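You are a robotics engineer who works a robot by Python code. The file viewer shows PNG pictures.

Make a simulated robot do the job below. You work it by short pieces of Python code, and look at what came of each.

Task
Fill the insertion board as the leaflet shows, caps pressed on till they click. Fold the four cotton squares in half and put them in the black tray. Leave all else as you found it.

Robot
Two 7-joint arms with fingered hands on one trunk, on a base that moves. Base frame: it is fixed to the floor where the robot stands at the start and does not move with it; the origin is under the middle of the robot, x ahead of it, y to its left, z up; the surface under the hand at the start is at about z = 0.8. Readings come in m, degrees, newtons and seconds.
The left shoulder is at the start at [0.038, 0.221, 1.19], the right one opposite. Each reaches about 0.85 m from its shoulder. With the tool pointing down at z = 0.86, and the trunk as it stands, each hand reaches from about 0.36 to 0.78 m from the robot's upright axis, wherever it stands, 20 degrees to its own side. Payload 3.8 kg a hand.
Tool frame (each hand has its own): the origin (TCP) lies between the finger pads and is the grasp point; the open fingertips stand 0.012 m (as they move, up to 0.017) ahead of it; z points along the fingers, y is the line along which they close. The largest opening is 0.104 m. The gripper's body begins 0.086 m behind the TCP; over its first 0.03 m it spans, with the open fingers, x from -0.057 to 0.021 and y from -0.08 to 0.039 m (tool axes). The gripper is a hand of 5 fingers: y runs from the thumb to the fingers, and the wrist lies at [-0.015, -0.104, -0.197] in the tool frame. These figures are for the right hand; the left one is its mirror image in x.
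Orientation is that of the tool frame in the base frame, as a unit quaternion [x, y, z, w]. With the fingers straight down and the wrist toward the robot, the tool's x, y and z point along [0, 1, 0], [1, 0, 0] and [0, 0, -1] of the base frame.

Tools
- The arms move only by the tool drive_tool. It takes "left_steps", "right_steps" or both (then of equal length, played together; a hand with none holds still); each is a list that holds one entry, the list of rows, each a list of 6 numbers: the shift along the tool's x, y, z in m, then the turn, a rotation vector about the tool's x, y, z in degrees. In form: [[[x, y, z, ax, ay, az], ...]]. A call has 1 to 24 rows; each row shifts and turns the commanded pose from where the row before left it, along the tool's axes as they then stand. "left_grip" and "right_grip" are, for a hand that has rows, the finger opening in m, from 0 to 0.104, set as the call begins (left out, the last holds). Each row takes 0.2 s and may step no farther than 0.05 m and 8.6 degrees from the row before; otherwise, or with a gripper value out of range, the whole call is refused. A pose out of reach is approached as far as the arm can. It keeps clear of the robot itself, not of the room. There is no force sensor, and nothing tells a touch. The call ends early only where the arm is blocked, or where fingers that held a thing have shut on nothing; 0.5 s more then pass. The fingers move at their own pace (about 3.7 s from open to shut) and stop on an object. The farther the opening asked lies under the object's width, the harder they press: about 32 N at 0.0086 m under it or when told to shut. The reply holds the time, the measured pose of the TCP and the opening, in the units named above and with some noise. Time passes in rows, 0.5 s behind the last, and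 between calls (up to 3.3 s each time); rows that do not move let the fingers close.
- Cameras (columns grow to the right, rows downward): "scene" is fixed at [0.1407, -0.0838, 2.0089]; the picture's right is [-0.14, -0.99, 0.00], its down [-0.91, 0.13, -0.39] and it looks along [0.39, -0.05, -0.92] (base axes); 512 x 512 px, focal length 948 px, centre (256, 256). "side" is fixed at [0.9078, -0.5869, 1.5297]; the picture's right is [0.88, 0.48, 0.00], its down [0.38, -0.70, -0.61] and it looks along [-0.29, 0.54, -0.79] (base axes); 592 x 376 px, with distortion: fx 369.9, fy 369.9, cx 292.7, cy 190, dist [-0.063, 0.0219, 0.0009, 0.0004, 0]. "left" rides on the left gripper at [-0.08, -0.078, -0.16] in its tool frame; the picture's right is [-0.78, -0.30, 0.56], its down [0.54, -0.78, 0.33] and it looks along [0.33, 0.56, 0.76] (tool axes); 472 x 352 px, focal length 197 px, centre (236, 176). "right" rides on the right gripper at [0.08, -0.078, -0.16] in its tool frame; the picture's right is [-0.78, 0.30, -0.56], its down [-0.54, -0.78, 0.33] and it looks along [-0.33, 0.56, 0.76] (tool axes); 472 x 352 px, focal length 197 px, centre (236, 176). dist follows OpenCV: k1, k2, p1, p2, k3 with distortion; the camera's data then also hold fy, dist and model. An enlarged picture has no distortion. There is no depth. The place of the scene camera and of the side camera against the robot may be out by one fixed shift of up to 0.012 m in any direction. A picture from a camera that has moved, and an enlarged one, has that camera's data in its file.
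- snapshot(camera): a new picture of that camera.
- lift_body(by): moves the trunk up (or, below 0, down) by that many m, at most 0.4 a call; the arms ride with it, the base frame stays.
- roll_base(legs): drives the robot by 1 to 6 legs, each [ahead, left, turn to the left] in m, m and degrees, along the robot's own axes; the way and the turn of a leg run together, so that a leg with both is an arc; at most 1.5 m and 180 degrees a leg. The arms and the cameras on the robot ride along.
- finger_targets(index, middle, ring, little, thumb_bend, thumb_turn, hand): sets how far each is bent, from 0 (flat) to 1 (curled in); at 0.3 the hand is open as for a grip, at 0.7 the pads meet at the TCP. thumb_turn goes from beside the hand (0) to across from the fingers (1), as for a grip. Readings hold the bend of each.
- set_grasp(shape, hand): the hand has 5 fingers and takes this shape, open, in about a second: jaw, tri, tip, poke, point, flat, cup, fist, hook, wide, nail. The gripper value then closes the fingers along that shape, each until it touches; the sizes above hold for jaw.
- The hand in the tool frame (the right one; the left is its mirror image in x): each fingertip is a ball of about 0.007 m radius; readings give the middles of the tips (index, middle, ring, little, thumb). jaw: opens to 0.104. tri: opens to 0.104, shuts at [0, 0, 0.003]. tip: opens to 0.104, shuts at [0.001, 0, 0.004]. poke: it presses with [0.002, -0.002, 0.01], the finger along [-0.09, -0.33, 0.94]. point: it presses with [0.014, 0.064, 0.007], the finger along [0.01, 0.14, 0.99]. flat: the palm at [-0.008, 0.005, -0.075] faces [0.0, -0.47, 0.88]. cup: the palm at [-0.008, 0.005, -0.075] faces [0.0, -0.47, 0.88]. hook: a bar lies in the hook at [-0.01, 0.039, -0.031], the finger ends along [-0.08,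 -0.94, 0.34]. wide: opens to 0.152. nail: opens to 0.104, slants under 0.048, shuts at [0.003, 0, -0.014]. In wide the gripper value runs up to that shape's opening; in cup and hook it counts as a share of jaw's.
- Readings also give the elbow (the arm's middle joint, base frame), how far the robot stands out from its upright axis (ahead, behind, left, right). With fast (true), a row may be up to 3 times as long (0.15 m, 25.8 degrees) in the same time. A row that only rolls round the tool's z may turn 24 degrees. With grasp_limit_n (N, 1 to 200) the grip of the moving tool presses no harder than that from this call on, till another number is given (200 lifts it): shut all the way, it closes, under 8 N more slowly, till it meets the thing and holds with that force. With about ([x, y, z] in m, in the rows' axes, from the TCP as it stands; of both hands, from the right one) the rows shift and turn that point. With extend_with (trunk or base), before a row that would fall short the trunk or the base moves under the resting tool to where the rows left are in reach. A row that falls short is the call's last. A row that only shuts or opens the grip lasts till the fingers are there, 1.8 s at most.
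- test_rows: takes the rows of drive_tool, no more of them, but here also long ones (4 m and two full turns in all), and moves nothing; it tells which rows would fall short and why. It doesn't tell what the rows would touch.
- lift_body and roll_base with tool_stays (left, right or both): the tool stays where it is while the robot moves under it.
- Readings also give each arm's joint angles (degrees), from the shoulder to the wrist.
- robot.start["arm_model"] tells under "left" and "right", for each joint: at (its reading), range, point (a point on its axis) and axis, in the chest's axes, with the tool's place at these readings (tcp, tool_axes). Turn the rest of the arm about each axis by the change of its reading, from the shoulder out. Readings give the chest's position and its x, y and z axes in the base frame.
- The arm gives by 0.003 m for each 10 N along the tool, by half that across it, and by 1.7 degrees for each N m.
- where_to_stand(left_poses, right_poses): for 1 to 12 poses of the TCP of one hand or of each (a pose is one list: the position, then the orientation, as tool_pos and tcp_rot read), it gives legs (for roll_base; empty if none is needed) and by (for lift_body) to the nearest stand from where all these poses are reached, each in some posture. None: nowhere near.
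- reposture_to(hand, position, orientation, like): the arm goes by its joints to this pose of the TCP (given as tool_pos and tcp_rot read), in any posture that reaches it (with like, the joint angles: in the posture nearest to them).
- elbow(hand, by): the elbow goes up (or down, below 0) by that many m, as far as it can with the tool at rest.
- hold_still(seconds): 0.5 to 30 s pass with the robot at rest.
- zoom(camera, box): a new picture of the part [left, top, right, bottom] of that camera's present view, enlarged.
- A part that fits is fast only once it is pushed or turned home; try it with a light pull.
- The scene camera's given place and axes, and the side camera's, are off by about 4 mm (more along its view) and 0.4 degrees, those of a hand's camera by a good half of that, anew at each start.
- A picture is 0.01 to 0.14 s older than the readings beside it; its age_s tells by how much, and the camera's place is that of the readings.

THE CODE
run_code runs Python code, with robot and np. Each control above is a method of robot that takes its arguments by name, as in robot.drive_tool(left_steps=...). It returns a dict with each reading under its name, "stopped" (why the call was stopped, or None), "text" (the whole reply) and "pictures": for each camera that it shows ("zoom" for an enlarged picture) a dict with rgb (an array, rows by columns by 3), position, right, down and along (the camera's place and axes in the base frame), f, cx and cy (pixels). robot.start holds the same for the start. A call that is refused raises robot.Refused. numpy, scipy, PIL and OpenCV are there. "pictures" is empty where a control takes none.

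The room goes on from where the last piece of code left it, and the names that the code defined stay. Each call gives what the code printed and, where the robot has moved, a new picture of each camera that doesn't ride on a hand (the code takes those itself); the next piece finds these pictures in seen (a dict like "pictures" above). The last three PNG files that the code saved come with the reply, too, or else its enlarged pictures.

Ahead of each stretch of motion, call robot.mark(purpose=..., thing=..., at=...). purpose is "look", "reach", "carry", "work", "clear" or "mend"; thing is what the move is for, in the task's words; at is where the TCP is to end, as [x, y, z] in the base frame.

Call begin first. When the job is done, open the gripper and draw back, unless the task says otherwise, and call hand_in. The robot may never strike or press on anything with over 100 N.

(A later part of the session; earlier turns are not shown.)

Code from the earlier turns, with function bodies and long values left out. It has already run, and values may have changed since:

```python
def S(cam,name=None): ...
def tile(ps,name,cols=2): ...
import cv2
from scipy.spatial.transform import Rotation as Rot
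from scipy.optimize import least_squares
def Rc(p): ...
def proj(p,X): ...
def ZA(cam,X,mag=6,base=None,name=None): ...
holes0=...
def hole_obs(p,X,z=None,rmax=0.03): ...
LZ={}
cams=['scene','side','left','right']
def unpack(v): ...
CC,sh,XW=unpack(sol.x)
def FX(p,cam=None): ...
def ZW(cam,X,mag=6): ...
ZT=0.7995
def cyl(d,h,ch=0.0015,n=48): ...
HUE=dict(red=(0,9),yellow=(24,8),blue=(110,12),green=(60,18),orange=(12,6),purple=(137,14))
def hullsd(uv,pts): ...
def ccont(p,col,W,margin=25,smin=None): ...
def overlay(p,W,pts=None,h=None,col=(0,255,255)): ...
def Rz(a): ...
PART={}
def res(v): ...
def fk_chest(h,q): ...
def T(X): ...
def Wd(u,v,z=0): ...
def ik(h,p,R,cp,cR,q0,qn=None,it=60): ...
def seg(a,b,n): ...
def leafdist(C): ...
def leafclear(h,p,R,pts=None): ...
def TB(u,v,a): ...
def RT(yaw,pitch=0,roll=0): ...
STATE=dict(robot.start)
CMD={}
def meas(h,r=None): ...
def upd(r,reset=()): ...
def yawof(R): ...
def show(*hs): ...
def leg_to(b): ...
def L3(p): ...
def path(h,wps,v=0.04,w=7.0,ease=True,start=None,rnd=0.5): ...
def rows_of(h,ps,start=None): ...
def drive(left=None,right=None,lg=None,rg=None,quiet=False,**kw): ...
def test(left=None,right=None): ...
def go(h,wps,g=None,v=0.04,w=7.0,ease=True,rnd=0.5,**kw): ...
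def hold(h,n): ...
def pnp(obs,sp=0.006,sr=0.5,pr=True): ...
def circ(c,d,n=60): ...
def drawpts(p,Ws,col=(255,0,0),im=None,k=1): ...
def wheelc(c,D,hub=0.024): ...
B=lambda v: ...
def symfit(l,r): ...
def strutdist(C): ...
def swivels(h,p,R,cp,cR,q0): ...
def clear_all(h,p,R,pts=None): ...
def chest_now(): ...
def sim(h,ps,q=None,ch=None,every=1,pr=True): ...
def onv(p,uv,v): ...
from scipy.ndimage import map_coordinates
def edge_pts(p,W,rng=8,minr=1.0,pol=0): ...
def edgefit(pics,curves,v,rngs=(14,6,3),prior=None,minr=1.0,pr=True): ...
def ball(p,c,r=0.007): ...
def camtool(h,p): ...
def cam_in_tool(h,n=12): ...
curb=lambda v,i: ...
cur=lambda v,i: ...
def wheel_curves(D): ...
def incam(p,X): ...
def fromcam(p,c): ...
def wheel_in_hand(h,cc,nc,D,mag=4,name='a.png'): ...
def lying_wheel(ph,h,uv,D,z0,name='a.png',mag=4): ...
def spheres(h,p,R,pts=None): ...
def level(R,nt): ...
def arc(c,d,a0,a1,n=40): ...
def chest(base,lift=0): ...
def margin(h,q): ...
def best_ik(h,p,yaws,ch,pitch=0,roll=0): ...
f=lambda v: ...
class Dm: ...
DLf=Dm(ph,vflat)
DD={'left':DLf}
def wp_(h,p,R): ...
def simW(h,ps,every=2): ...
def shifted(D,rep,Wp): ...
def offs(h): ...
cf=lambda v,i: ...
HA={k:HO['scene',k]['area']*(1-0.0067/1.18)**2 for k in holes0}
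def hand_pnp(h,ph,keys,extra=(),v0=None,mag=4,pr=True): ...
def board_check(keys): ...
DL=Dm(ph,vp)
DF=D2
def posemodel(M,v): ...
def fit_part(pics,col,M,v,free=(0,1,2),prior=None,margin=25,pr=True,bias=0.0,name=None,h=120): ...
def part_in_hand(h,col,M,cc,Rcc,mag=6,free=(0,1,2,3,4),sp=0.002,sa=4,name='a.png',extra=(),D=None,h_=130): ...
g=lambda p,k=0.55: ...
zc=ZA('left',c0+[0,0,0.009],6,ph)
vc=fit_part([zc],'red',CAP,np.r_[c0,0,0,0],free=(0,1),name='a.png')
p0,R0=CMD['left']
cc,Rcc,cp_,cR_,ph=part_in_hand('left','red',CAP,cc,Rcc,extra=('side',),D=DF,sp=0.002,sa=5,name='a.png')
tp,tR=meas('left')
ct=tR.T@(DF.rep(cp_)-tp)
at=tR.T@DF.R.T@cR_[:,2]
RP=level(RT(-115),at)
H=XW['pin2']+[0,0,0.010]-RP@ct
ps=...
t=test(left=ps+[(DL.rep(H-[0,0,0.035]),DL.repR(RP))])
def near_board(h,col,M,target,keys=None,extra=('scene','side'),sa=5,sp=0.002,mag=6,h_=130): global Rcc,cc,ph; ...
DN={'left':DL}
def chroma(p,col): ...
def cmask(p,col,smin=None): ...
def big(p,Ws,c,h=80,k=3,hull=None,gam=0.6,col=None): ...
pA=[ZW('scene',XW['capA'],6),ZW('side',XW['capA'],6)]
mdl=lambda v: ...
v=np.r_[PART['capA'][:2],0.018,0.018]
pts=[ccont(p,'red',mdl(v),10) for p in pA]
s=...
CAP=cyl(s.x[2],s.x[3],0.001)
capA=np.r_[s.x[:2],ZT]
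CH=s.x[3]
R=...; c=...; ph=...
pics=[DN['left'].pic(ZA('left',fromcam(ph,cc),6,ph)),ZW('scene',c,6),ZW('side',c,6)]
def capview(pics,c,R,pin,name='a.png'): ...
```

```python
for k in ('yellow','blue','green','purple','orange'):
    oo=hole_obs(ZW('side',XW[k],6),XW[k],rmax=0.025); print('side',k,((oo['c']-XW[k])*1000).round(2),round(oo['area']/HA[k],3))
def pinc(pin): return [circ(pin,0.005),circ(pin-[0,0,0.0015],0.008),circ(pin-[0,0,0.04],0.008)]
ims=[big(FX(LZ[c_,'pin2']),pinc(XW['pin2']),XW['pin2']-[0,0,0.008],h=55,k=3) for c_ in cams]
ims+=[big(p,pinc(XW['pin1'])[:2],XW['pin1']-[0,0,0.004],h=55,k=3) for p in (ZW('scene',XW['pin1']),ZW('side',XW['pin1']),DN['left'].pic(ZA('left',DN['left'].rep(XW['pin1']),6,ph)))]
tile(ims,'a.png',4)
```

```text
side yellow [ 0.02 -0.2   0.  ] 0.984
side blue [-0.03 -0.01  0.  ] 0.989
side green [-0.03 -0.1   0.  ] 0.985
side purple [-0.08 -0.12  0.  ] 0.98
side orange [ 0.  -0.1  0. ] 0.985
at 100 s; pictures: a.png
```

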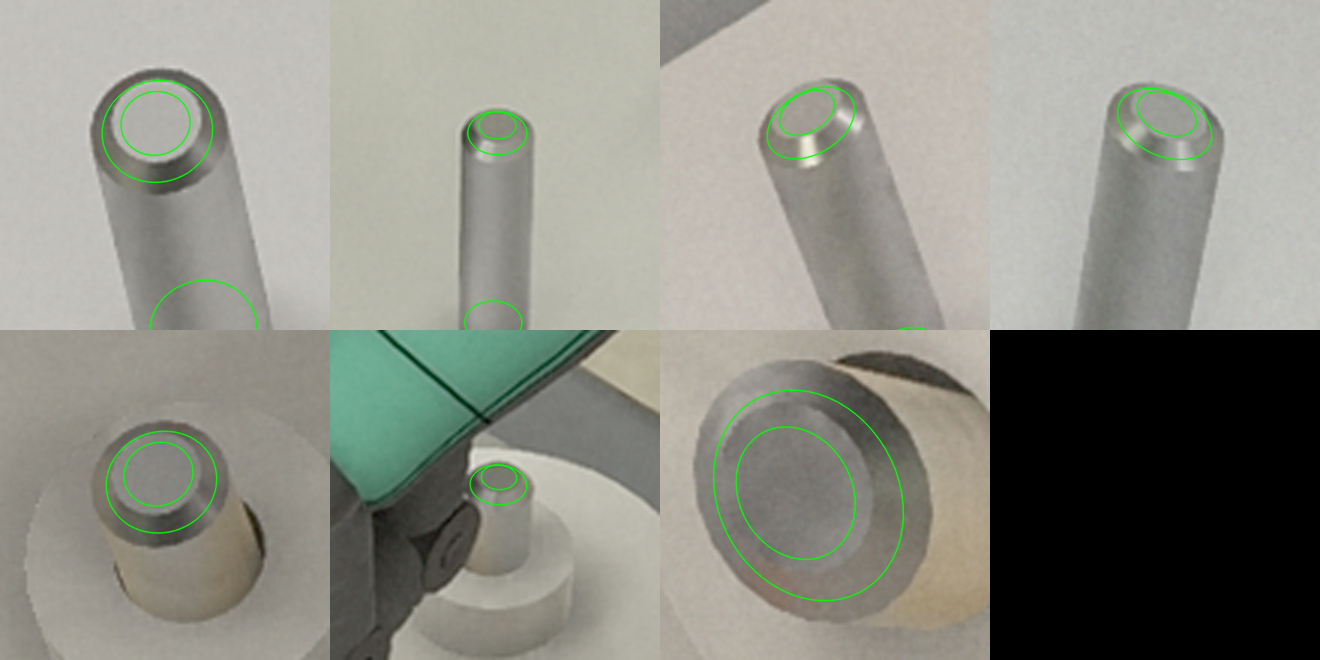

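```python
def capm(d,h,rt,cb,n=48):
    a=np.linspace(0,2*np.pi,n,endpoint=False); o=[]
    prof=[(d/2-cb,0),(d/2,cb)]+[(d/2-rt+rt*np.cos(t),h-rt+rt*np.sin(t)) for t in np.linspace(0,np.pi/2,4)]
    for r,z in prof: o.append(np.c_[r*np.cos(a),r*np.sin(a),np.full(n,z)])
    return np.vstack(o)
pcs=pA+[zc]
def ms(v): 
    M=capm(v[0],v[1],abs(v[2]),abs(v[3])); return [M+[v[4],v[5],ZT],M+[v[6],v[7],ZT],M+v[8:11]]
v=np.r_[0.018,0.018,0.0015,0.0003,capA[:2],capA[:2],vc[:3]]
pts=[ccont(p,'red',W,10) for p,W in zip(pcs,ms(v))]
s=least_squares(lambda v:np.r_[np.concatenate([hullsd(proj(p,W),q)[0]+0.5 for p,q,W in zip(pcs,pts,ms(v))]),(v[10]-vc[2])/0.0005],v,x_scale=0.001,loss='soft_l1'); print(s.x*1000,np.median(np.abs(s.fun)))
CH=s.x[1]; CAP=capm(s.x[0],s.x[1],abs(s.x[2]),abs(s.x[3]))
tile([big(p,[],W.mean(0),hull=W,h=90,k=2) for p,W in zip(pcs,ms(s.x))],'b.png',3)
for ex in (('scene','side'),):
    cc1,Rcc1,c,R,ph=part_in_hand('left','red',CAP,cc,Rcc,extra=ex,D=DN['left'],sp=0.002,sa=6)
    print(((c-XW['pin2'])*1000).round(2),np.degrees(R[:2,2]).round(1))
def pinc(pin): return [circ(pin,0.0064),circ(pin-[0,0,0.0018],0.010)]
def capview(pics,c,R,pin,name='a.png'):
    tile([big(p,[circ([0,0,CH],0.015)@R.T+c]+pinc(pin),c+R[:,2]*0.005,hull=CAP@R.T+c,h=90) for p in pics],name,3)
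capview(pics,c,R,XW['pin2'])
```

```text
[  17.8575   17.8726    2.0027    0.     1093.8406  133.3887 1094.4397  132.694  1114.0346  -59.0304  803.4866] 0.28504314724789026
fit [(398, 221), (204, 93), (143, 23)]
part [ 0.632  -0.0312  0.8784] axis [-0.044  0.091  0.995] yaw -76.1 shift mm [-0.1 -0.3  0.2]
[ 1.49 -1.93  9.48] [-2.5  5.2]
at 100 s; pictures: b.png, a.png
```

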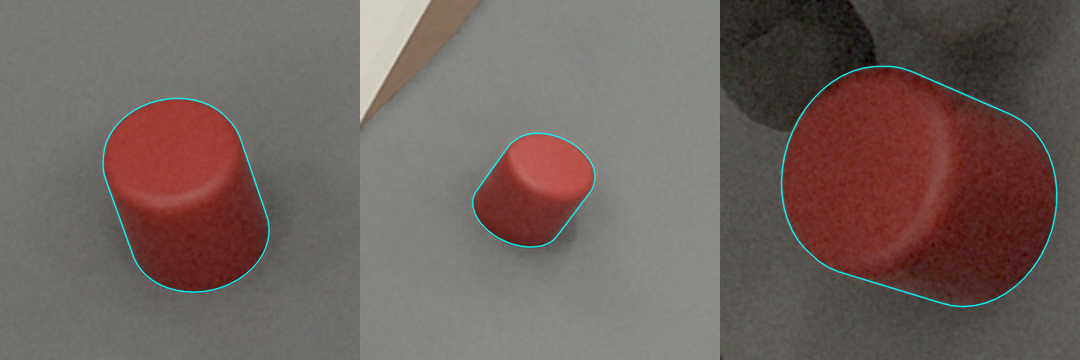

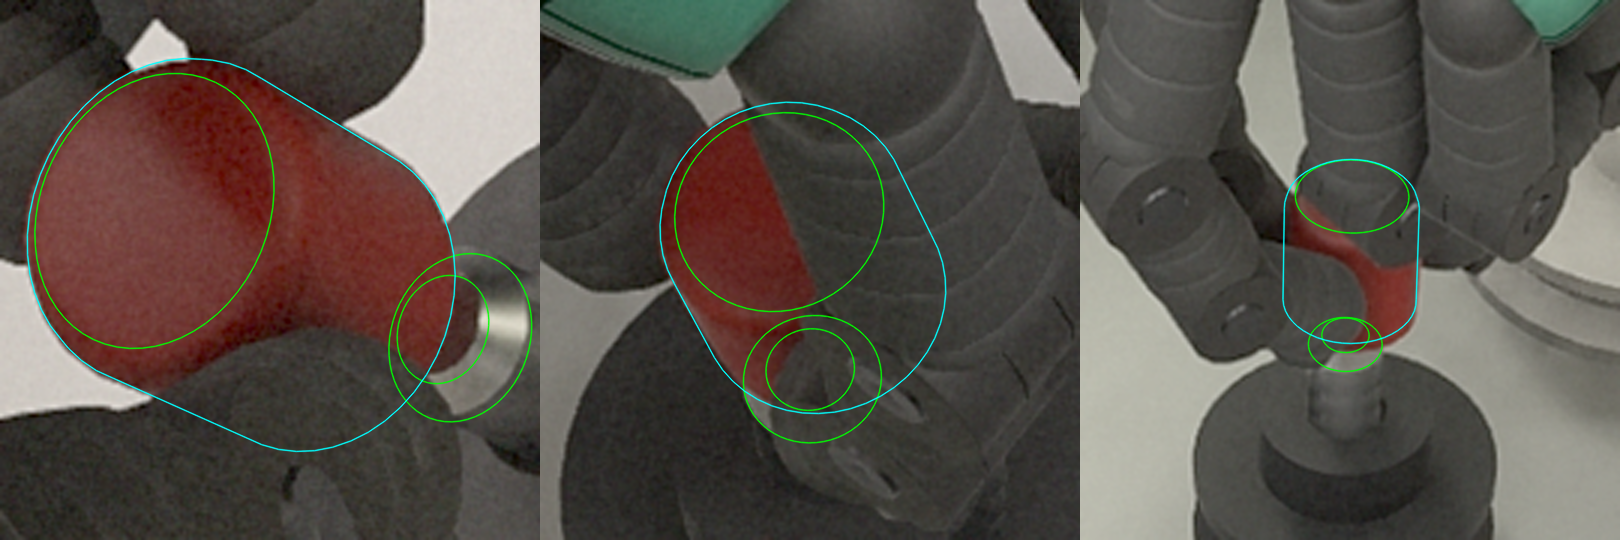

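```python
def sil_pts(p,col,W,rng):
    ch=chroma(p,col); uv=proj(p,W); _,H=hullsd(uv,uv[:1]); H=np.vstack([H,H[:1]])
    s=np.r_[0,np.cumsum(np.linalg.norm(np.diff(H,axis=0),axis=1))]; ss=np.arange(0,s[-1],2.5)
    Q=np.c_[np.interp(ss,s,H[:,0]),np.interp(ss,s,H[:,1])]; t=np.roll(Q,-1,0)-np.roll(Q,1,0); t/=np.linalg.norm(t,axis=1)[:,None]
    n=np.c_[t[:,1],-t[:,0]]; n*=np.sign(np.sum((Q-Q.mean(0))*n,1))[:,None]
    d=np.arange(-rng-3,rng+3.01,0.25); X=Q[:,None]+n[:,None]*d[None,:,None]-0.5
    m=cv2.GaussianBlur(cmask(p,col).astype(np.float32),(0,0),1.0)
    prof=map_coordinates(m,[X[...,1],X[...,0]],order=1,mode='nearest'); gy,gx=np.gradient(cv2.GaussianBlur(m,(0,0),1.6)); o=[]
    for i in range(len(Q)):
        j=np.where((prof[i,:-1]>=0.5)&(prof[i,1:]<0.5))[0]
        if not len(j): continue
        j=j[-1]; dd=d[j]+0.25*(prof[i,j]-0.5)/(prof[i,j]-prof[i,j+1])
        if abs(dd)>rng: continue
        e=Q[i]+n[i]*dd; a,b=int(e[1]),int(e[0])
        if not(2<a<m.shape[0]-3 and 2<b<m.shape[1]-3): continue
        gv=-np.array([gx[a,b],gy[a,b]]); 
        if gv@n[i]/(np.linalg.norm(gv)+1e-9)>np.cos(np.radians(14)): o.append(e)
    return np.array(o).reshape(-1,2)
def fit_part(pics,col,M,v,free=(0,1,2),prior=None,margin=20,pr=True,name=None,h=120,slack=0.0003):
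    v=np.array(v,float); free=list(free); k=len(pics); nf=len(free); o=np.zeros(2*k)
    def full(x): w=v.copy(); w[free]=x[:nf]; return w
    for rng,sc_ in ((margin,4),(7,1.5),(3.5,0.7),(2.5,0.5)):
        pts=[sil_pts(p,col,posemodel(M,v),rng) for p in pics]
        pxm=[p['f']/np.linalg.norm(v[:3]-p['position']) for p in pics]
        def f(x):
            w=full(x); W=posemodel(M,w); oo=x[nf:].reshape(-1,2)
            r=np.concatenate([hullsd(proj(p,W)+oo[i]*pxm[i],q)[0] if len(q) else [] for i,(p,q) in enumerate(zip(pics,pts))])/sc_
            r=np.where(r<0,-np.sqrt(np.log1p(r*r)),np.sqrt(2*(np.sqrt(1+r*r)-1)))
            return np.r_[r*0.7,oo.ravel()/(slack if k>1 else 1e-6),prior(w) if prior else []]
        s=least_squares(f,np.r_[v[free],o],x_scale=0.001); v=full(s.x); o=s.x[nf:]
    W=posemodel(M,v)
    if pr: print('fit',[(len(q),np.median(np.abs(hullsd(proj(p,W)+o[2*i:2*i+2]*pxm[i],q)[0])).round(2) if len(q) else 0) for i,(p,q) in enumerate(zip(pics,pts))],'slack mm',(o*1000).round(2))
    if name:
        ims=[]
        for p,q in zip(pics,pts):
            im=p['rgb'].copy()
            for e in q: im[int(e[1]),int(e[0])]=(255,255,0)
            ims.append(big(dict(p,rgb=im),[],W.mean(0),h=h,k=2,hull=W))
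        tile(ims,name,len(pics))
    return v
for i in range(2):
    cc,Rcc,c,R,ph=part_in_hand('left','red',CAP,cc,Rcc,extra=('scene','side'),D=DN['left'],sp=0.002,sa=6,h_=95)
    print(((c-XW['pin2'])*1000).round(2),np.degrees(R[:2,2]).round(1))
```

```text
fit [(110, np.float64(0.26)), (46, np.float64(0.26)), (20, np.float64(0.38))] slack mm [-0.1  -0.36 -0.23 -0.08  0.12  0.44]
part [ 0.6322 -0.0316  0.8779] axis [-0.037  0.109  0.993] yaw -76.0 shift mm [ 0.1 -0.8 -0.3]
[ 1.7  -2.36  9.01] [-2.1  6.3]
fit [(105, np.float64(0.25)), (46, np.float64(0.17)), (19, np.float64(0.43))] slack mm [-0.07 -0.36 -0.31 -0.03  0.14  0.4 ]
part [ 0.6322 -0.0317  0.8779] axis [-0.038  0.112  0.993] yaw -76.0 shift mm [ 0.  -0.1 -0. ]
[ 1.71 -2.46  8.98] [-2.2  6.4]
at 100 s; pictures: a.png
```

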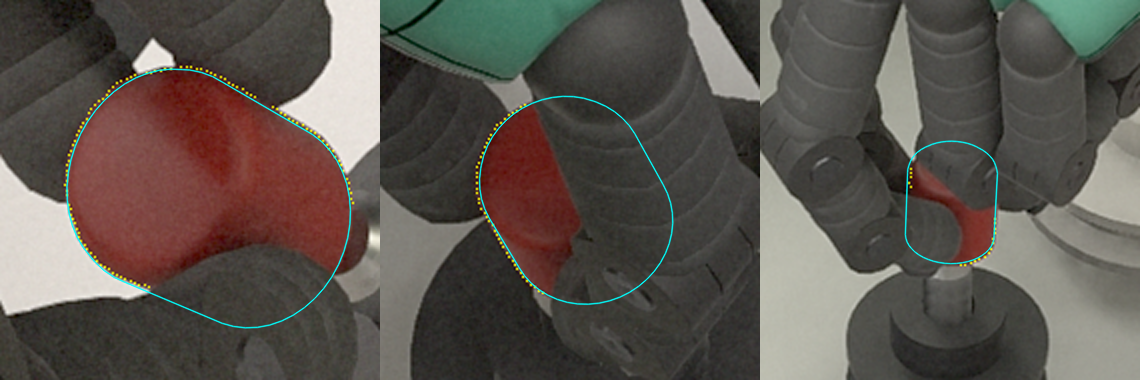

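```python
def aligned(h,c,R,target,yaw=None):
    "commanded pose that brings the part (base c, axes R, world) upright onto target"
    D=DN[h]; p0,R0=CMD[h]; n=R[:,2]; ax=np.cross(n,[0,0,1.]); dR=Rot.from_rotvec(ax/(np.linalg.norm(ax)+1e-12)*np.arcsin(np.linalg.norm(ax))).as_matrix()
    if yaw is not None: dR=Rz(yaw)@dR
    pW=D.W(meas(h)[0]); pn=target+dR@(pW-c)
    return p0+D.R.T@(pn-pW), D.R.T@dR@D.R@R0
tg=aligned('left',c,R,XW['pin2']+[0,0,0.003])
drive(left=path('left',[tg],v=0.006,w=3.5)); print(STATE['left_fingertips'])
c,R=near_board('left','red',CAP,XW['pin2'],h_=95)
```

```text
left pos [ 0.609  -0.0321  0.8866] T [0.6065 0.0637 0.8866] yaw -125.3 z [-0.077  0.01  -0.997] cmd-meas mm [ 0.3  1.2 -0.6] deg [ 0.1  0.4 -0. ] open 0.012 q [56.3, 52.6, -30.4, 119.3, 77.4, -78.6, 0.0]
t 100.6 base [0.3474, 0.4118, -75.8] chest [0.3599, 0.3718, 1.068] [0.0617, -0.2402, 0.9688] [-0.146, 0.311]
[[-0.0091, 0.0113, 0.0037], [0.0084, 0.0115, 0.0044], [0.0245, -0.0062, -0.0597], [0.0365, -0.0078, -0.0662], [0.0001, -0.0148, 0.0033]]
holes used 4 corr [16.1  3.1 -0.2] [-0.09 -0.01  1.74]
fit [(117, np.float64(0.42)), (70, np.float64(0.23)), (2, np.float64(0.28))] slack mm [ 0.15 -0.25 -0.04  0.01  0.27  0.3 ]
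part [ 0.6297 -0.0289  0.8728] axis [ 0.041 -0.013  0.999] yaw -76.2 shift mm [-0.7  0.6  0.6]
base off target mm [-0.79  0.35  3.91] tilt deg [ 2.4 -0.8]
at 101 s; pictures: scene, side, a.png
```

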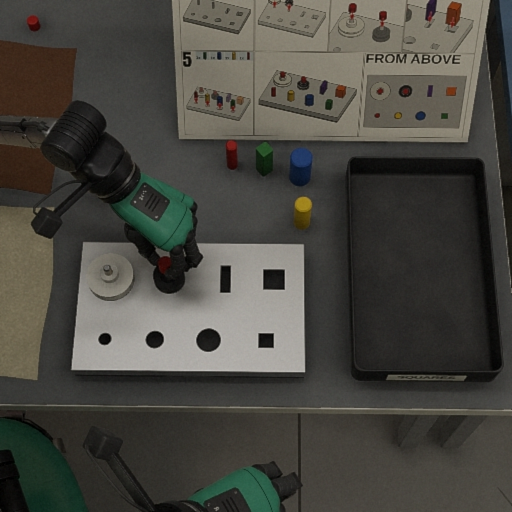

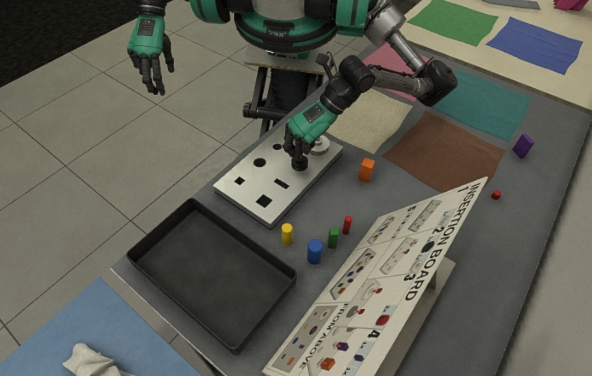

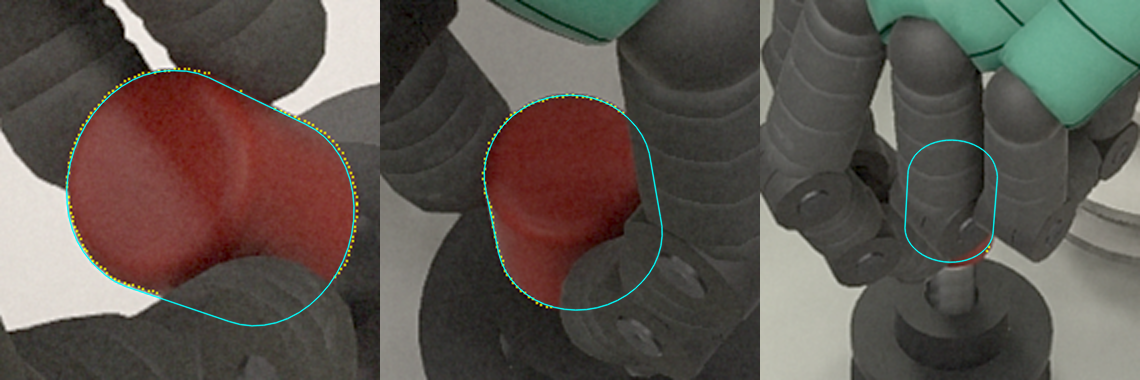

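```python
robot.mark(purpose='work',thing='red cap',at=L3(DN['left'].rep(XW['pin2']-[0,0,0.002])))
pA_,RA=aligned('left',c,R,XW['pin2']+[0,0,0.0015])
drive(left=[(pA_-[0,0,z],RA) for z in(0,0.002,0.0045,0.007,0.009)]); print(STATE['left_fingertips'])
c,R=near_board('left','red',CAP,XW['pin2'],h_=95)
```

```text
left pos [ 0.6094 -0.0323  0.8741] T [0.6069 0.0636 0.8741] yaw -125.5 z [-0.042 -0.001 -0.999] cmd-meas mm [0.1 1.2 0.4] deg [-0.1 -0.   0.1] open 0.0114 q [55.4, 52.8, -31.7, 120.3, 74.7, -77.7, -0.2]
t 102.1 base [0.3474, 0.4118, -75.8] chest [0.3598, 0.3717, 1.0679] [0.0617, -0.2403, 0.9687] [-0.146, 0.311]
[[-0.0091, 0.0113, 0.0037], [0.0084, 0.0115, 0.0044], [0.0249, -0.004, -0.0653], [0.0368, -0.0067, -0.0707], [-0.0007, -0.0131, 0.0031]]
holes used 4 corr [15.9  3.  -0.2] [-0.11 -0.01  1.74]
fit [(117, np.float64(0.47)), (63, np.float64(0.21)), (4, np.float64(0.84))] slack mm [-0.07 -0.31 -0.04  0.11  0.28  0.23]
part [ 0.6299 -0.0292  0.8609] axis [ 0.019 -0.057  0.998] yaw -76.3 shift mm [-0.4  0.   0.2]
base off target mm [-0.55  0.09 -7.97] tilt deg [ 1.1 -3.3]
at 102 s; pictures: scene, side, a.png
```

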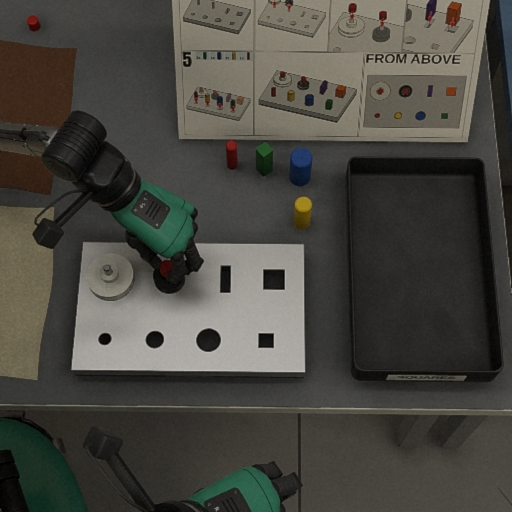

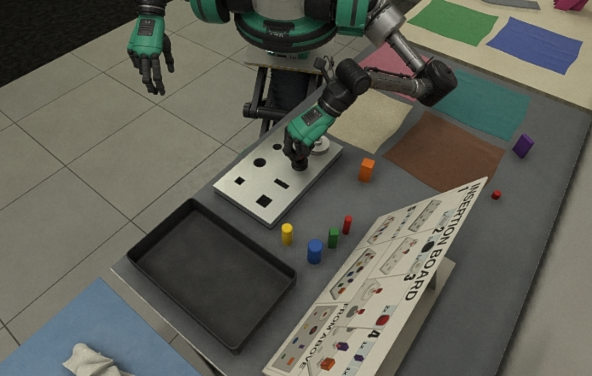

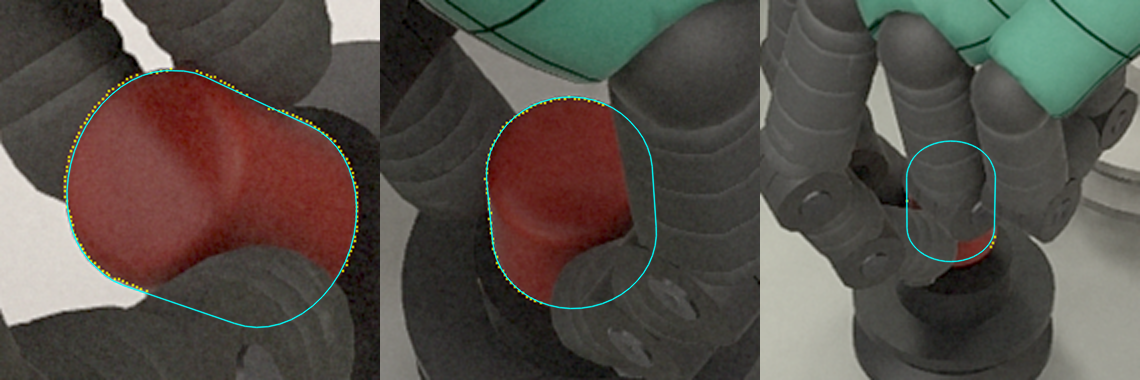

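```python
p0,R0=CMD['left']
drive(left=[(p0-[0,0,z],R0) for z in(0.003,0.006,0.008,0.010,0.011)]); print(STATE['left_fingertips'])
c,R=near_board('left','red',CAP,XW['pin2'],h_=95)
print('TCP above pin top',(DN['left'].W(meas('left')[0])-XW['pin2'])*1000)
```

```text
left pos [ 0.6095 -0.0325  0.8691] T [0.6071 0.0634 0.8691] yaw -125.4 z [-0.041 -0.01  -0.999] cmd-meas mm [-0.   1.4 -5.6] deg [ 0.4  0.1 -0. ] open 0.0126 q [54.3, 53.2, -31.6, 120.5, 74.1, -76.5, -0.6]
t 103.5 base [0.3473, 0.4118, -75.8] chest [0.3593, 0.3727, 1.0679] [0.0611, -0.2394, 0.969] [-0.146, 0.311]
[[-0.0096, 0.0095, 0.0036], [0.0081, 0.0113, 0.003], [0.0249, -0.004, -0.0653], [0.0368, -0.0067, -0.0707], [-0.0007, -0.0131, 0.0031]]
holes used 4 corr [15.7  2.9 -0.3] [-0.12 -0.    1.75]
fit [(114, np.float64(0.57)), (64, np.float64(0.34)), (5, np.float64(0.92))] slack mm [ 0.17 -0.34  0.06  0.25  0.32  0.59]
part [ 0.6305 -0.029   0.858 ] axis [ 0.001 -0.027  1.   ] yaw -76.2 shift mm [0.5 0.4 2.4]
base off target mm [  0.04   0.33 -10.88] tilt deg [ 0.1 -1.5]
TCP above pin top [-1.8372 -0.1931  0.1156]
at 103 s; pictures: scene, side, a.png
```

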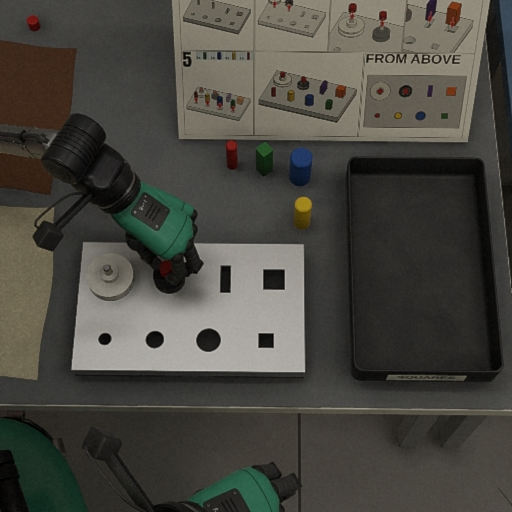

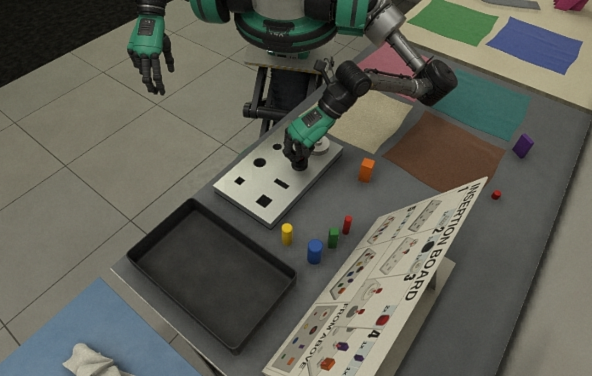

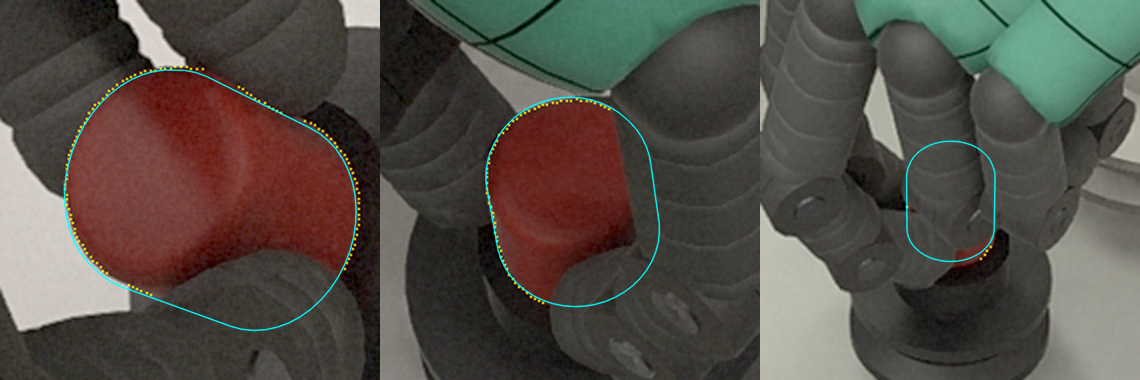

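```python
p0,R0=CMD['left']
drive(left=[(p0-[0,0,z],R0) for z in(0.002,0.004)]); print(STATE['left_fingertips'])
c,R=near_board('left','red',CAP,XW['pin2'],h_=95)
print('TCP above pin top',(DN['left'].W(meas('left')[0])-XW['pin2'])*1000)
```

```text
left pos [ 0.6092 -0.0323  0.8677] T [0.6067 0.0636 0.8677] yaw -125.4 z [-0.042 -0.012 -0.999] cmd-meas mm [ 0.3  1.2 -8.2] deg [ 0.5  0.  -0. ] open 0.0123 q [54.1, 53.1, -31.7, 120.5, 73.8, -76.2, -0.6]
t 104.3 base [0.3474, 0.4118, -75.8] chest [0.3592, 0.3732, 1.068] [0.061, -0.2388, 0.9692] [-0.146, 0.311]
[[-0.0094, 0.0086, 0.0031], [0.0098, 0.0111, 0.0019], [0.0249, -0.004, -0.0653], [0.0368, -0.0067, -0.0707], [-0.0007, -0.0131, 0.0031]]
holes used 4 corr [15.8  3.  -0.4] [-0.12 -0.    1.74]
fit [(116, np.float64(0.57)), (58, np.float64(0.18)), (2, np.float64(0.68))] slack mm [ 0.17 -0.29  0.18  0.34  0.29  0.51]
part [ 0.6305 -0.029   0.8582] axis [-0.005 -0.015  1.   ] yaw -76.1 shift mm [0.3 0.1 1.6]
base off target mm [  0.     0.31 -10.71] tilt deg [-0.3 -0.9]
TCP above pin top [-2.0449  0.1041 -1.3694]
at 104 s; pictures: scene, side, a.png
```

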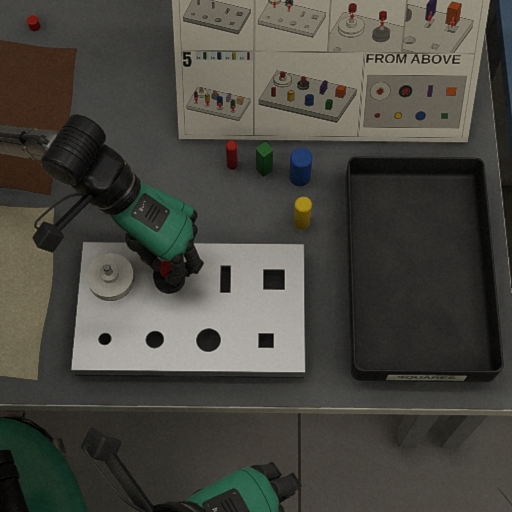

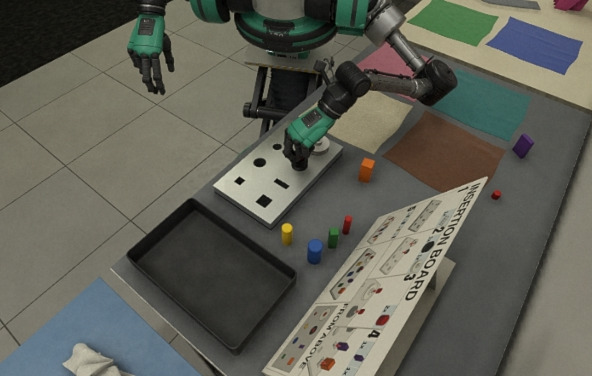

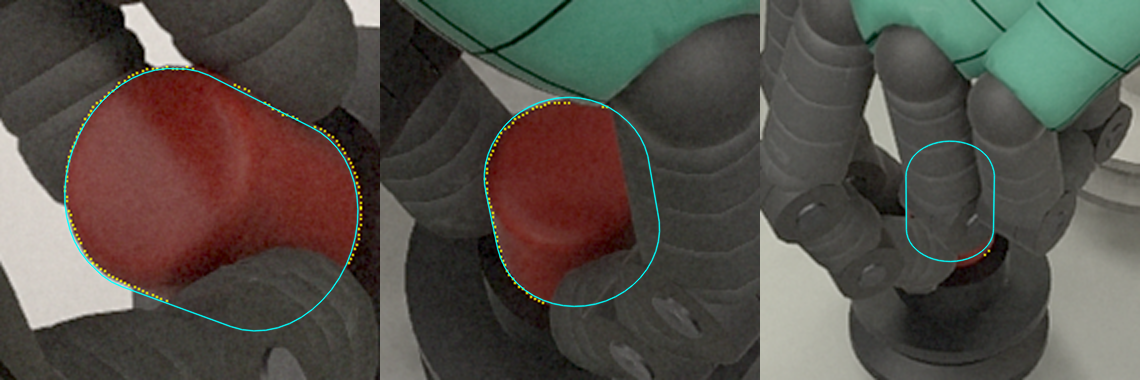

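```python
p0,R0=CMD['left']
drive(left=[(p0+[0,0,z],R0) for z in(0.006,0.011,0.014,0.016)]); print(STATE['left_fingertips'])
c,R=near_board('left','red',CAP,XW['pin2'],h_=95,sp=0.004)
print('TCP above pin top',(DN['left'].W(meas('left')[0])-XW['pin2'])*1000)
```

```text
left pos [ 0.6096 -0.0321  0.8718] T [0.6071 0.0638 0.8718] yaw -125.5 z [-0.04   0.    -0.999] cmd-meas mm [-0.1  1.   3.7] deg [-0.2  0.1  0.1] open 0.0108 q [55.0, 52.9, -31.6, 120.4, 74.5, -77.5, -0.2]
t 105.6 base [0.3473, 0.4118, -75.8] chest [0.3603, 0.3709, 1.0678] [0.0621, -0.2412, 0.9685] [-0.146, 0.311]
[[-0.008, 0.0108, 0.0042], [0.0089, 0.011, 0.0043], [0.0249, -0.004, -0.0653], [0.0368, -0.0067, -0.0707], [-0.0007, -0.0131, 0.0031]]
holes used 4 corr [15.9  2.9 -0.4] [-0.09 -0.01  1.74]
fit [(122, np.float64(0.5)), (63, np.float64(0.28)), (9, np.float64(0.23))] slack mm [ 0.09 -0.09 -0.28  0.03  0.34  0.6 ]
part [ 0.6302 -0.0294  0.8578] axis [ 0.007 -0.023  1.   ] yaw -76.2 shift mm [-0.8 -0.7 -4.4]
base off target mm [ -0.28  -0.1  -11.15] tilt deg [ 0.4 -1.3]
TCP above pin top [-1.593   0.3218  2.668 ]
at 106 s; pictures: scene, side, a.png
```

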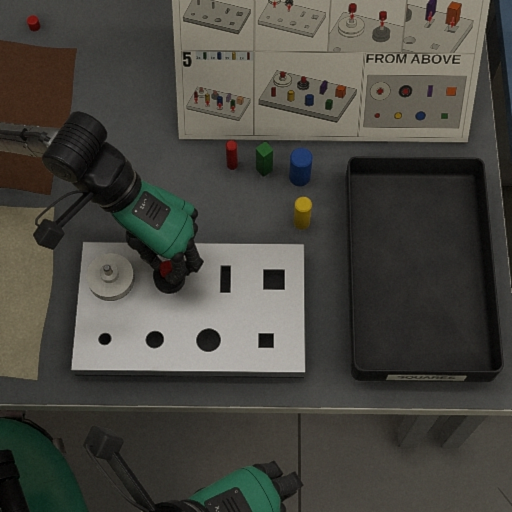

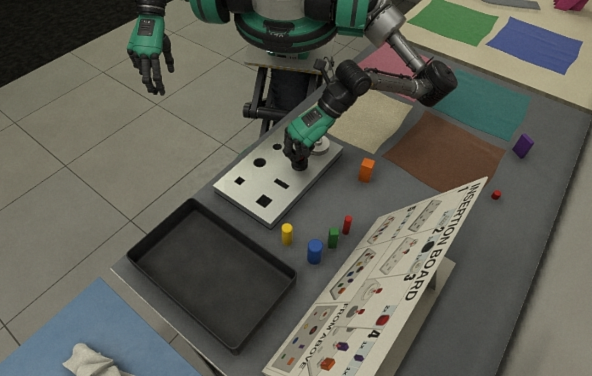

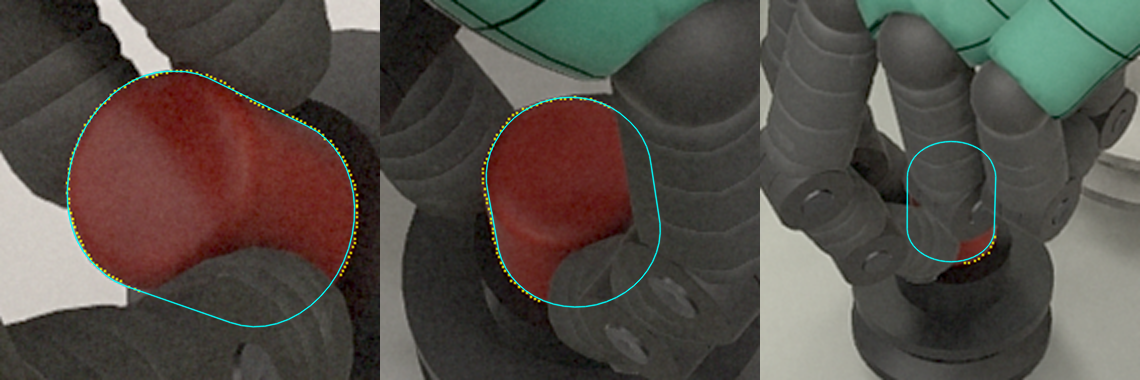

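```python
p0,R0=CMD['left']
robot.mark(purpose='clear',thing='red cap',at=L3(p0+[0,0,0.04]))
drive(left=[(p0-[0,0,0.0037],R0)],lg=0.036,quiet=True)
drive(left=hold('left',1),quiet=True) if STATE['left_opening']<0.03 else None
print(STATE['left_opening'])
p0,R0=CMD['left']; RC=RT(-55,3)
robot.mark(purpose='reach',thing='red cap',at=L3(DF.rep(capA+[0,0,0.013])))
ps=path('left',[(p0+[0,0,0.045],R0),wp_('left',Wd(0.85,0.22,0.92),RT(-80)),(DF.rep(capA+Wd(-0.03,-0.005,0.065)),DF.repR(RC)),(DF.rep(capA+[0,0,0.04]),DF.repR(RC))],v=0.045)
simW('left',ps,3); t=test(left=ps+[(DF.rep(capA+[0,0,0.010]),DF.repR(RC))])
if t.startswith('every') and STATE['left_opening']>0.03:
    drive(left=ps)
    ph=S('left'); zc=ZA('left',DF.rep(capA+[0,0,0.009]),6,ph)
    vc=fit_part([zc],'red',CAP,np.r_[DF.rep(capA),0,0,0],name='a.png'); print(vc[:3],(vc[:3]-DF.rep(capA))*1000)
    vc2=fit_part([zc],'red',CAP,np.r_[DF.rep(capA),0,0,0],free=(0,1)); print((vc2[:3]-DF.rep(capA))*1000)
    tp,tR=meas('left'); ft=np.array(STATE['left_fingertips']); z=ZW('side',DF.W(tp),6); z['rgb']=g(z)
    pp=[ZW('scene',XW['pin2'],6),ZW('side',XW['pin2'],6)]
    vq=fit_part(pp,'red',CAP,np.r_[XW['pin2']-[0,0,0.0115],0,0,0],name='c.png'); print('cap on pin2',(vq[:3]-XW['pin2'])*1000)
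    tile([ph,drawpts(z,[ball(z,DF.W(tp+tR@ft[i])) for i in(0,1,4)])],'b.png')
```

```text
0.0369
0 [0.628 0.071 0.896] e 0.000 leaf 0.225(10) strut 0.235(10) wall 0.366 low 0.088 [ 58.  52. -31. 120.  76. -80.   1.] elb [0.79 0.44 0.94]
3 [0.722 0.134 0.918] e 0.000 leaf 0.148(10) strut 0.187(10) wall 0.349 low 0.138 [ 42.  76. -12. 125.  87. -72.   4.] elb [0.81 0.54 1.  ]
6 [0.826 0.202 0.917] e 0.000 leaf 0.109(10) strut 0.181(9) wall 0.318 low 0.137 [ 46. 115. -33. 122. 111. -42.  -3.] elb [0.76 0.63 1.16]
9 [0.936 0.258 0.895] e 0.000 leaf 0.122(9) strut 0.209(9) wall 0.207 low 0.116 [ 49. 119. -47. 111. 114. -36.  -7.] elb [0.74 0.64 1.17]
12 [1.045 0.302 0.855] e 0.000 leaf 0.217(7) strut 0.263(9) wall 0.098 low 0.078 [ 47. 112. -53.  92. 115. -32. -10.] elb [0.77 0.63 1.14]
13 [1.059 0.304 0.843] e 0.000 leaf 0.228(7) strut 0.267(9) wall 0.084 low 0.066 [ 47. 109. -53.  88. 116. -33. -13.] elb [0.77 0.62 1.13]
every row is in reach
left fingertips at the last pose, as now bent (base frame): [[1.079, 0.092, 0.813], [1.095, 0.099, 0.813], [1.094, 0.139, 0.873], [1.104, 0.144, 0.878], [1.066, 0.142, 0.811]]
left pos [1.0764 0.1174 0.8455] T [1.0447 0.2846 0.8455] yaw -65.9 z [ 0.022 -0.046 -0.999] cmd-meas mm [ 0.2  1.6 -1.6] deg [-0.1  0.   0.2] open 0.0372 q [49.7, 108.1, -54.0, 88.2, 114.0, -34.3, -12.3]
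t 111.3 base [0.3473, 0.4118, -75.8] chest [0.3602, 0.3712, 1.0665] [0.0622, -0.2421, 0.9682] [-0.146, 0.311]
fit [(153, np.float64(0.19))] slack mm [-0. -0.]
[1.0777 0.1192 0.8028] [ 1.0441  0.2485 -1.1079]
fit [(154, np.float64(0.38))] slack mm [0. 0.]
[0.4149 0.5094 0.    ]
fit [(123, np.float64(0.57)), (71, np.float64(0.27))] slack mm [0.   0.02 0.01 0.02]
cap on pin2 [  0.147   -0.0609 -12.0927]
at 111 s; pictures: scene, side, a.png, c.png, b.png
```

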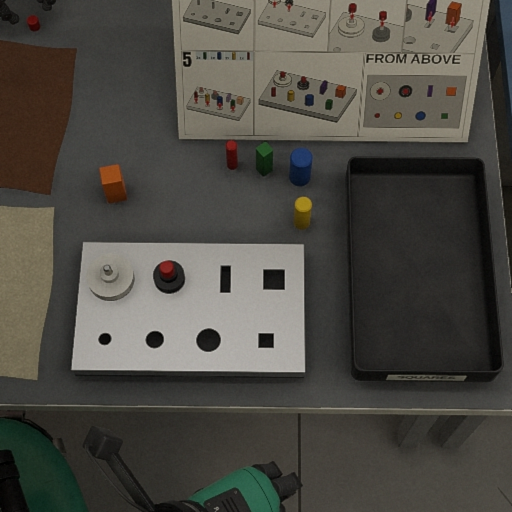

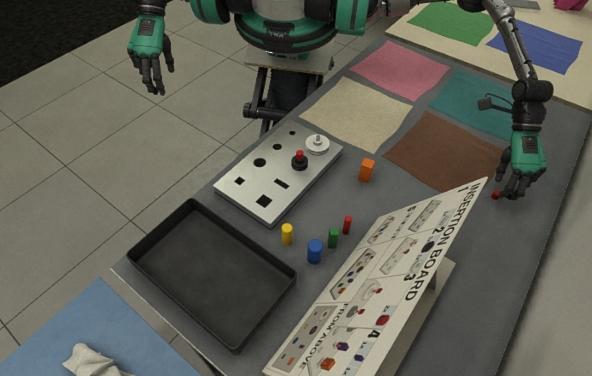

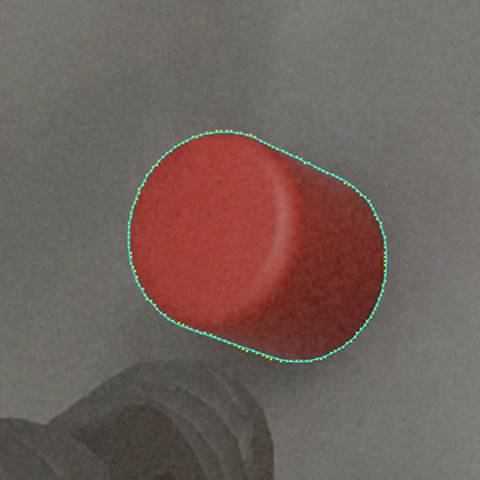

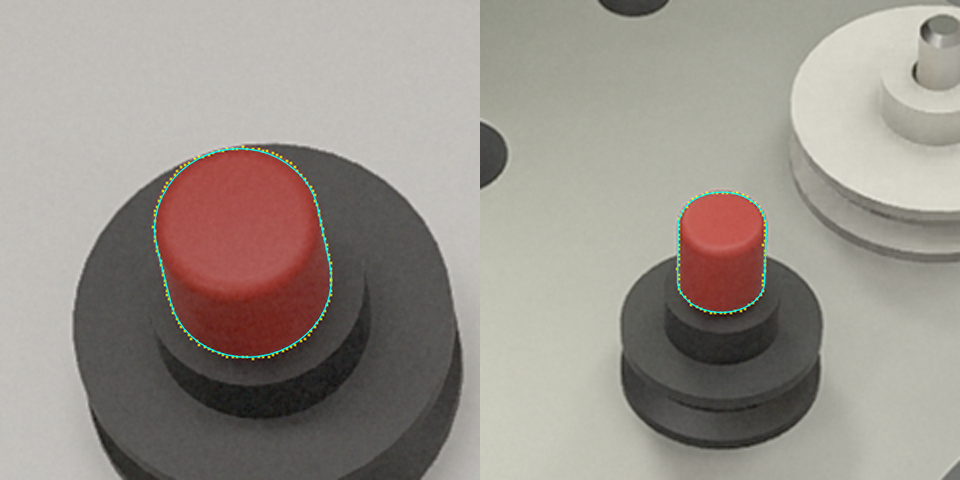

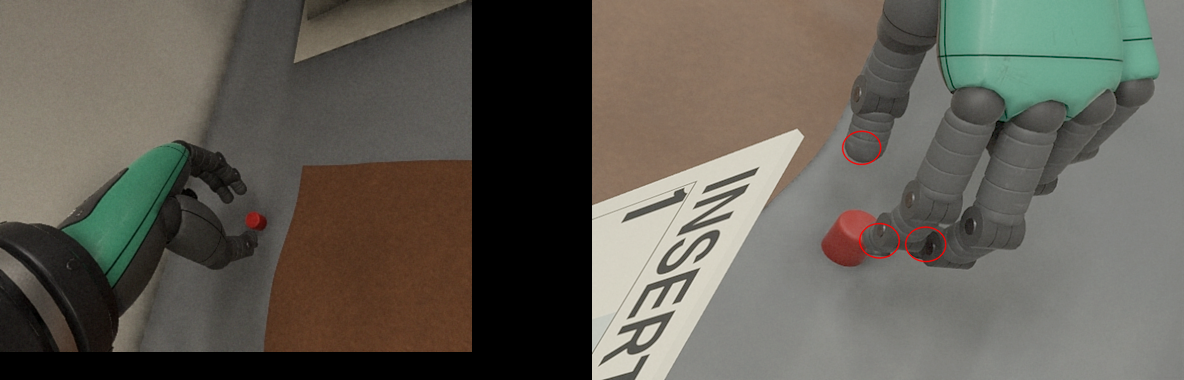

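```python
p0,R0=CMD['left']; capr=(vc[:3]+vc2[:3])/2
G=capr+[0,0,0.0098]-R0@np.array([0,0.0005,0.0035])+offs('left')
drive(left=path('left',[(G+[0,0,0.016],R0),(G,R0)],v=0.013))
tp,tR=meas('left'); ph=S('left'); zc=ZA('left',capr+[0,0,0.009],6,ph)
vc=fit_part([zc],'red',CAP,np.r_[capr,0,0,0],free=(0,1,2),prior=lambda w:[(w[2]-capr[2])/0.0005]); ct=tR.T@(vc[:3]+[0,0,0.0098]-tp); print('cap mid in tool',ct)
if abs(ct[0])<0.0015 and abs(ct[1])<0.003:
    drive(left=hold('left',1),lg=0.009,grasp_limit_n=24); print(STATE['left_fingertips'])
    cc=incam(zc,vc[:3]); Rcc=Rc(zc)@np.eye(3)
    cc,Rcc,cp_,cR_,ph=part_in_hand('left','red',CAP,cc,Rcc,extra=('side',),D=DF,sp=0.002,sa=3,h_=95)
    tp,tR=meas('left'); print('cap in tool',tR.T@(DF.rep(cp_)-tp),tR.T@cR_[:,2])
```

```text
left pos [1.0772 0.12   0.8166] T [1.0451 0.2873 0.8166] yaw -65.8 z [ 0.02  -0.047 -0.999] cmd-meas mm [ 0.1  1.5 -1.5] deg [-0.1 -0.1  0.2] open 0.0372 q [49.3, 106.4, -57.3, 87.6, 114.6, -30.6, -13.8]
t 112.3 base [0.3473, 0.4118, -75.8] chest [0.3603, 0.3712, 1.0665] [0.0623, -0.2422, 0.9682] [-0.146, 0.311]
fit [(171, np.float64(0.32))] slack mm [-0. -0.]
cap mid in tool [-0.0006  0.0001  0.003 ]
left pos [1.0773 0.12   0.8169] T [1.0452 0.2873 0.8169] yaw -65.9 z [ 0.022 -0.046 -0.999] cmd-meas mm [ 0.   1.5 -1.8] deg [-0.1  0.   0.2] open 0.0144 q [49.3, 106.5, -57.3, 87.6, 114.6, -30.6, -13.8]
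t 113.8 base [0.3474, 0.4118, -75.8] chest [0.3602, 0.3712, 1.0665] [0.0622, -0.2422, 0.9682] [-0.146, 0.311]
[[-0.0092, 0.0142, 0.0028], [0.0104, 0.0105, 0.0015], [0.0258, -0.0076, -0.0597], [0.0364, -0.0079, -0.0658], [0.0, -0.0109, 0.0019]]
fit [(125, np.float64(0.24)), (27, np.float64(0.09))] slack mm [ 0.22 -0.09  0.11 -0.04]
part [1.0948 0.1331 0.8001] axis [-0.    -0.063  0.998] yaw 1.6 shift mm [ 0.9 -0.7  0.5]
cap in tool [-0.0002  0.0006  0.0124] [-0.0245  0.1083 -0.9938]
at 114 s; pictures: scene, side, a.png
```

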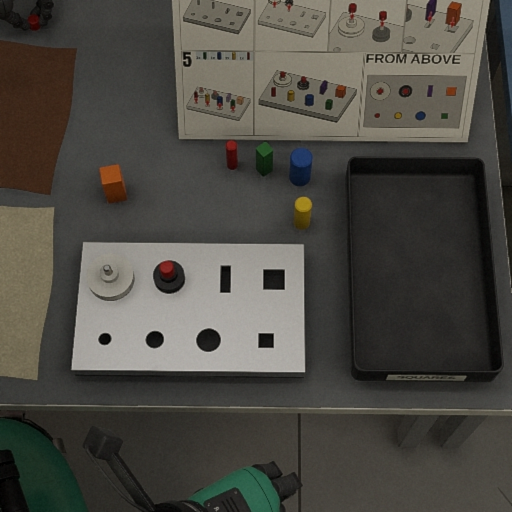

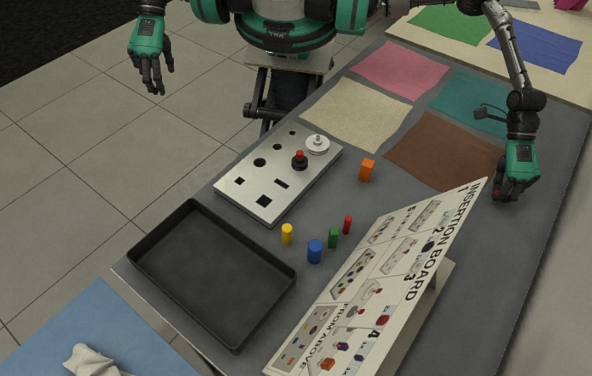

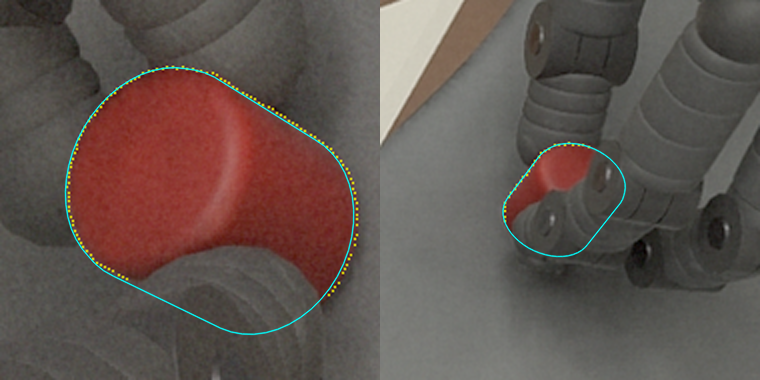

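```python
ct=tR.T@(DF.rep(cp_)-tp); at=np.array([-0.02,0.09,-0.996]); at/=np.linalg.norm(at)
p0,R0=CMD['left']; D=DN['left']
for yw in (-115,-128,-140):
    RP=level(RT(yw),at); H=XW['pin1']+[0,0,0.008]-RP@ct
    ps=path('left',[(p0+[0,0,0.03],R0),wp_('left',Wd(0.85,0.21,0.915),RT(-88,3)),(D.rep(H+Wd(0.04,0.0,0.014)),D.repR(level(RT(yw+6),at))),(D.rep(H),D.repR(RP))],v=0.04)
    print(yw); simW('left',ps,5); t=test(left=ps+[(D.rep(H-[0,0,0.03]),D.repR(RP))])
```

```text
-115
0 [1.058 0.306 0.837] e 0.000 leaf 0.231(7) strut 0.269(9) wall 0.085 low 0.060 [ 50. 108. -56.  89. 115. -33. -13.] elb [0.77 0.62 1.12]
5 [0.896 0.232 0.899] e 0.000 leaf 0.097(9) strut 0.185(9) wall 0.248 low 0.121 [ 55. 114. -48. 113. 116. -40. -17.] elb [0.75 0.64 1.15]
10 [0.719 0.165 0.906] e 0.000 leaf 0.155(10) strut 0.206(10) wall 0.370 low 0.130 [ 50. 102. -32. 130. 105. -46.  -7.] elb [0.78 0.61 1.11]
13 [0.631 0.149 0.889] e 0.000 leaf 0.222(10) strut 0.255(10) wall 0.349 low 0.113 [ 48.  84. -28. 136.  92. -55.  -1.] elb [0.81 0.56 1.03]
every row is in reach
left fingertips at the last pose, as now bent (base frame): [[0.611, 0.038, 0.858], [0.628, 0.029, 0.859], [0.655, 0.039, 0.92], [0.665, 0.033, 0.924], [0.633, 0.053, 0.857]]
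-128
0 [1.058 0.306 0.838] e 0.000 leaf 0.231(7) strut 0.269(9) wall 0.085 low 0.060 [ 50. 108. -56.  89. 115. -33. -13.] elb [0.77 0.62 1.12]
5 [0.895 0.231 0.899] e 0.000 leaf 0.097(9) strut 0.185(9) wall 0.250 low 0.121 [ 55. 114. -48. 113. 116. -40. -17.] elb [0.75 0.64 1.14]
10 [0.719 0.165 0.906] e 0.000 leaf 0.159(10) strut 0.206(10) wall 0.363 low 0.130 [ 54.  97. -35. 126. 112. -51. -21.] elb [0.79 0.6  1.09]
13 [0.631 0.149 0.889] e 0.000 leaf 0.230(10) strut 0.261(10) wall 0.346 low 0.113 [ 54.  81. -34. 130. 103. -60. -20.] elb [0.81 0.55 1.02]
every row is in reach
left fingertips at the last pose, as now bent (base frame): [[0.61, 0.041, 0.858], [0.625, 0.029, 0.859], [0.654, 0.032, 0.92], [0.662, 0.025, 0.924], [0.635, 0.051, 0.857]]
-140
0 [1.058 0.306 0.838] e 0.000 leaf 0.230(7) strut 0.268(9) wall 0.085 low 0.061 [ 50. 108. -56.  89. 115. -33. -13.] elb [0.77 0.62 1.12]
5 [0.887 0.228 0.901] e 0.000 leaf 0.097(9) strut 0.183(9) wall 0.258 low 0.123 [ 55. 114. -47. 114. 116. -41. -18.] elb [0.75 0.64 1.14]
10 [0.737 0.171 0.907] e 0.000 leaf 0.148(10) strut 0.199(10) wall 0.348 low 0.131 [ 57.  97. -38. 122. 118. -55. -31.] elb [0.79 0.6  1.09]
14 [0.631 0.148 0.889] e 0.000 leaf 0.227(2) strut 0.267(10) wall 0.344 low 0.114 [ 58.  76. -37. 125. 109. -67. -34.] elb [0.81 0.53 1.01]
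every row is in reach
left fingertips at the last pose, as now bent (base frame): [[0.61, 0.045, 0.858], [0.622, 0.029, 0.859], [0.651, 0.027, 0.92], [0.657, 0.018, 0.924], [0.636, 0.049, 0.857]]
at 114 s; pictures: scene, side
```

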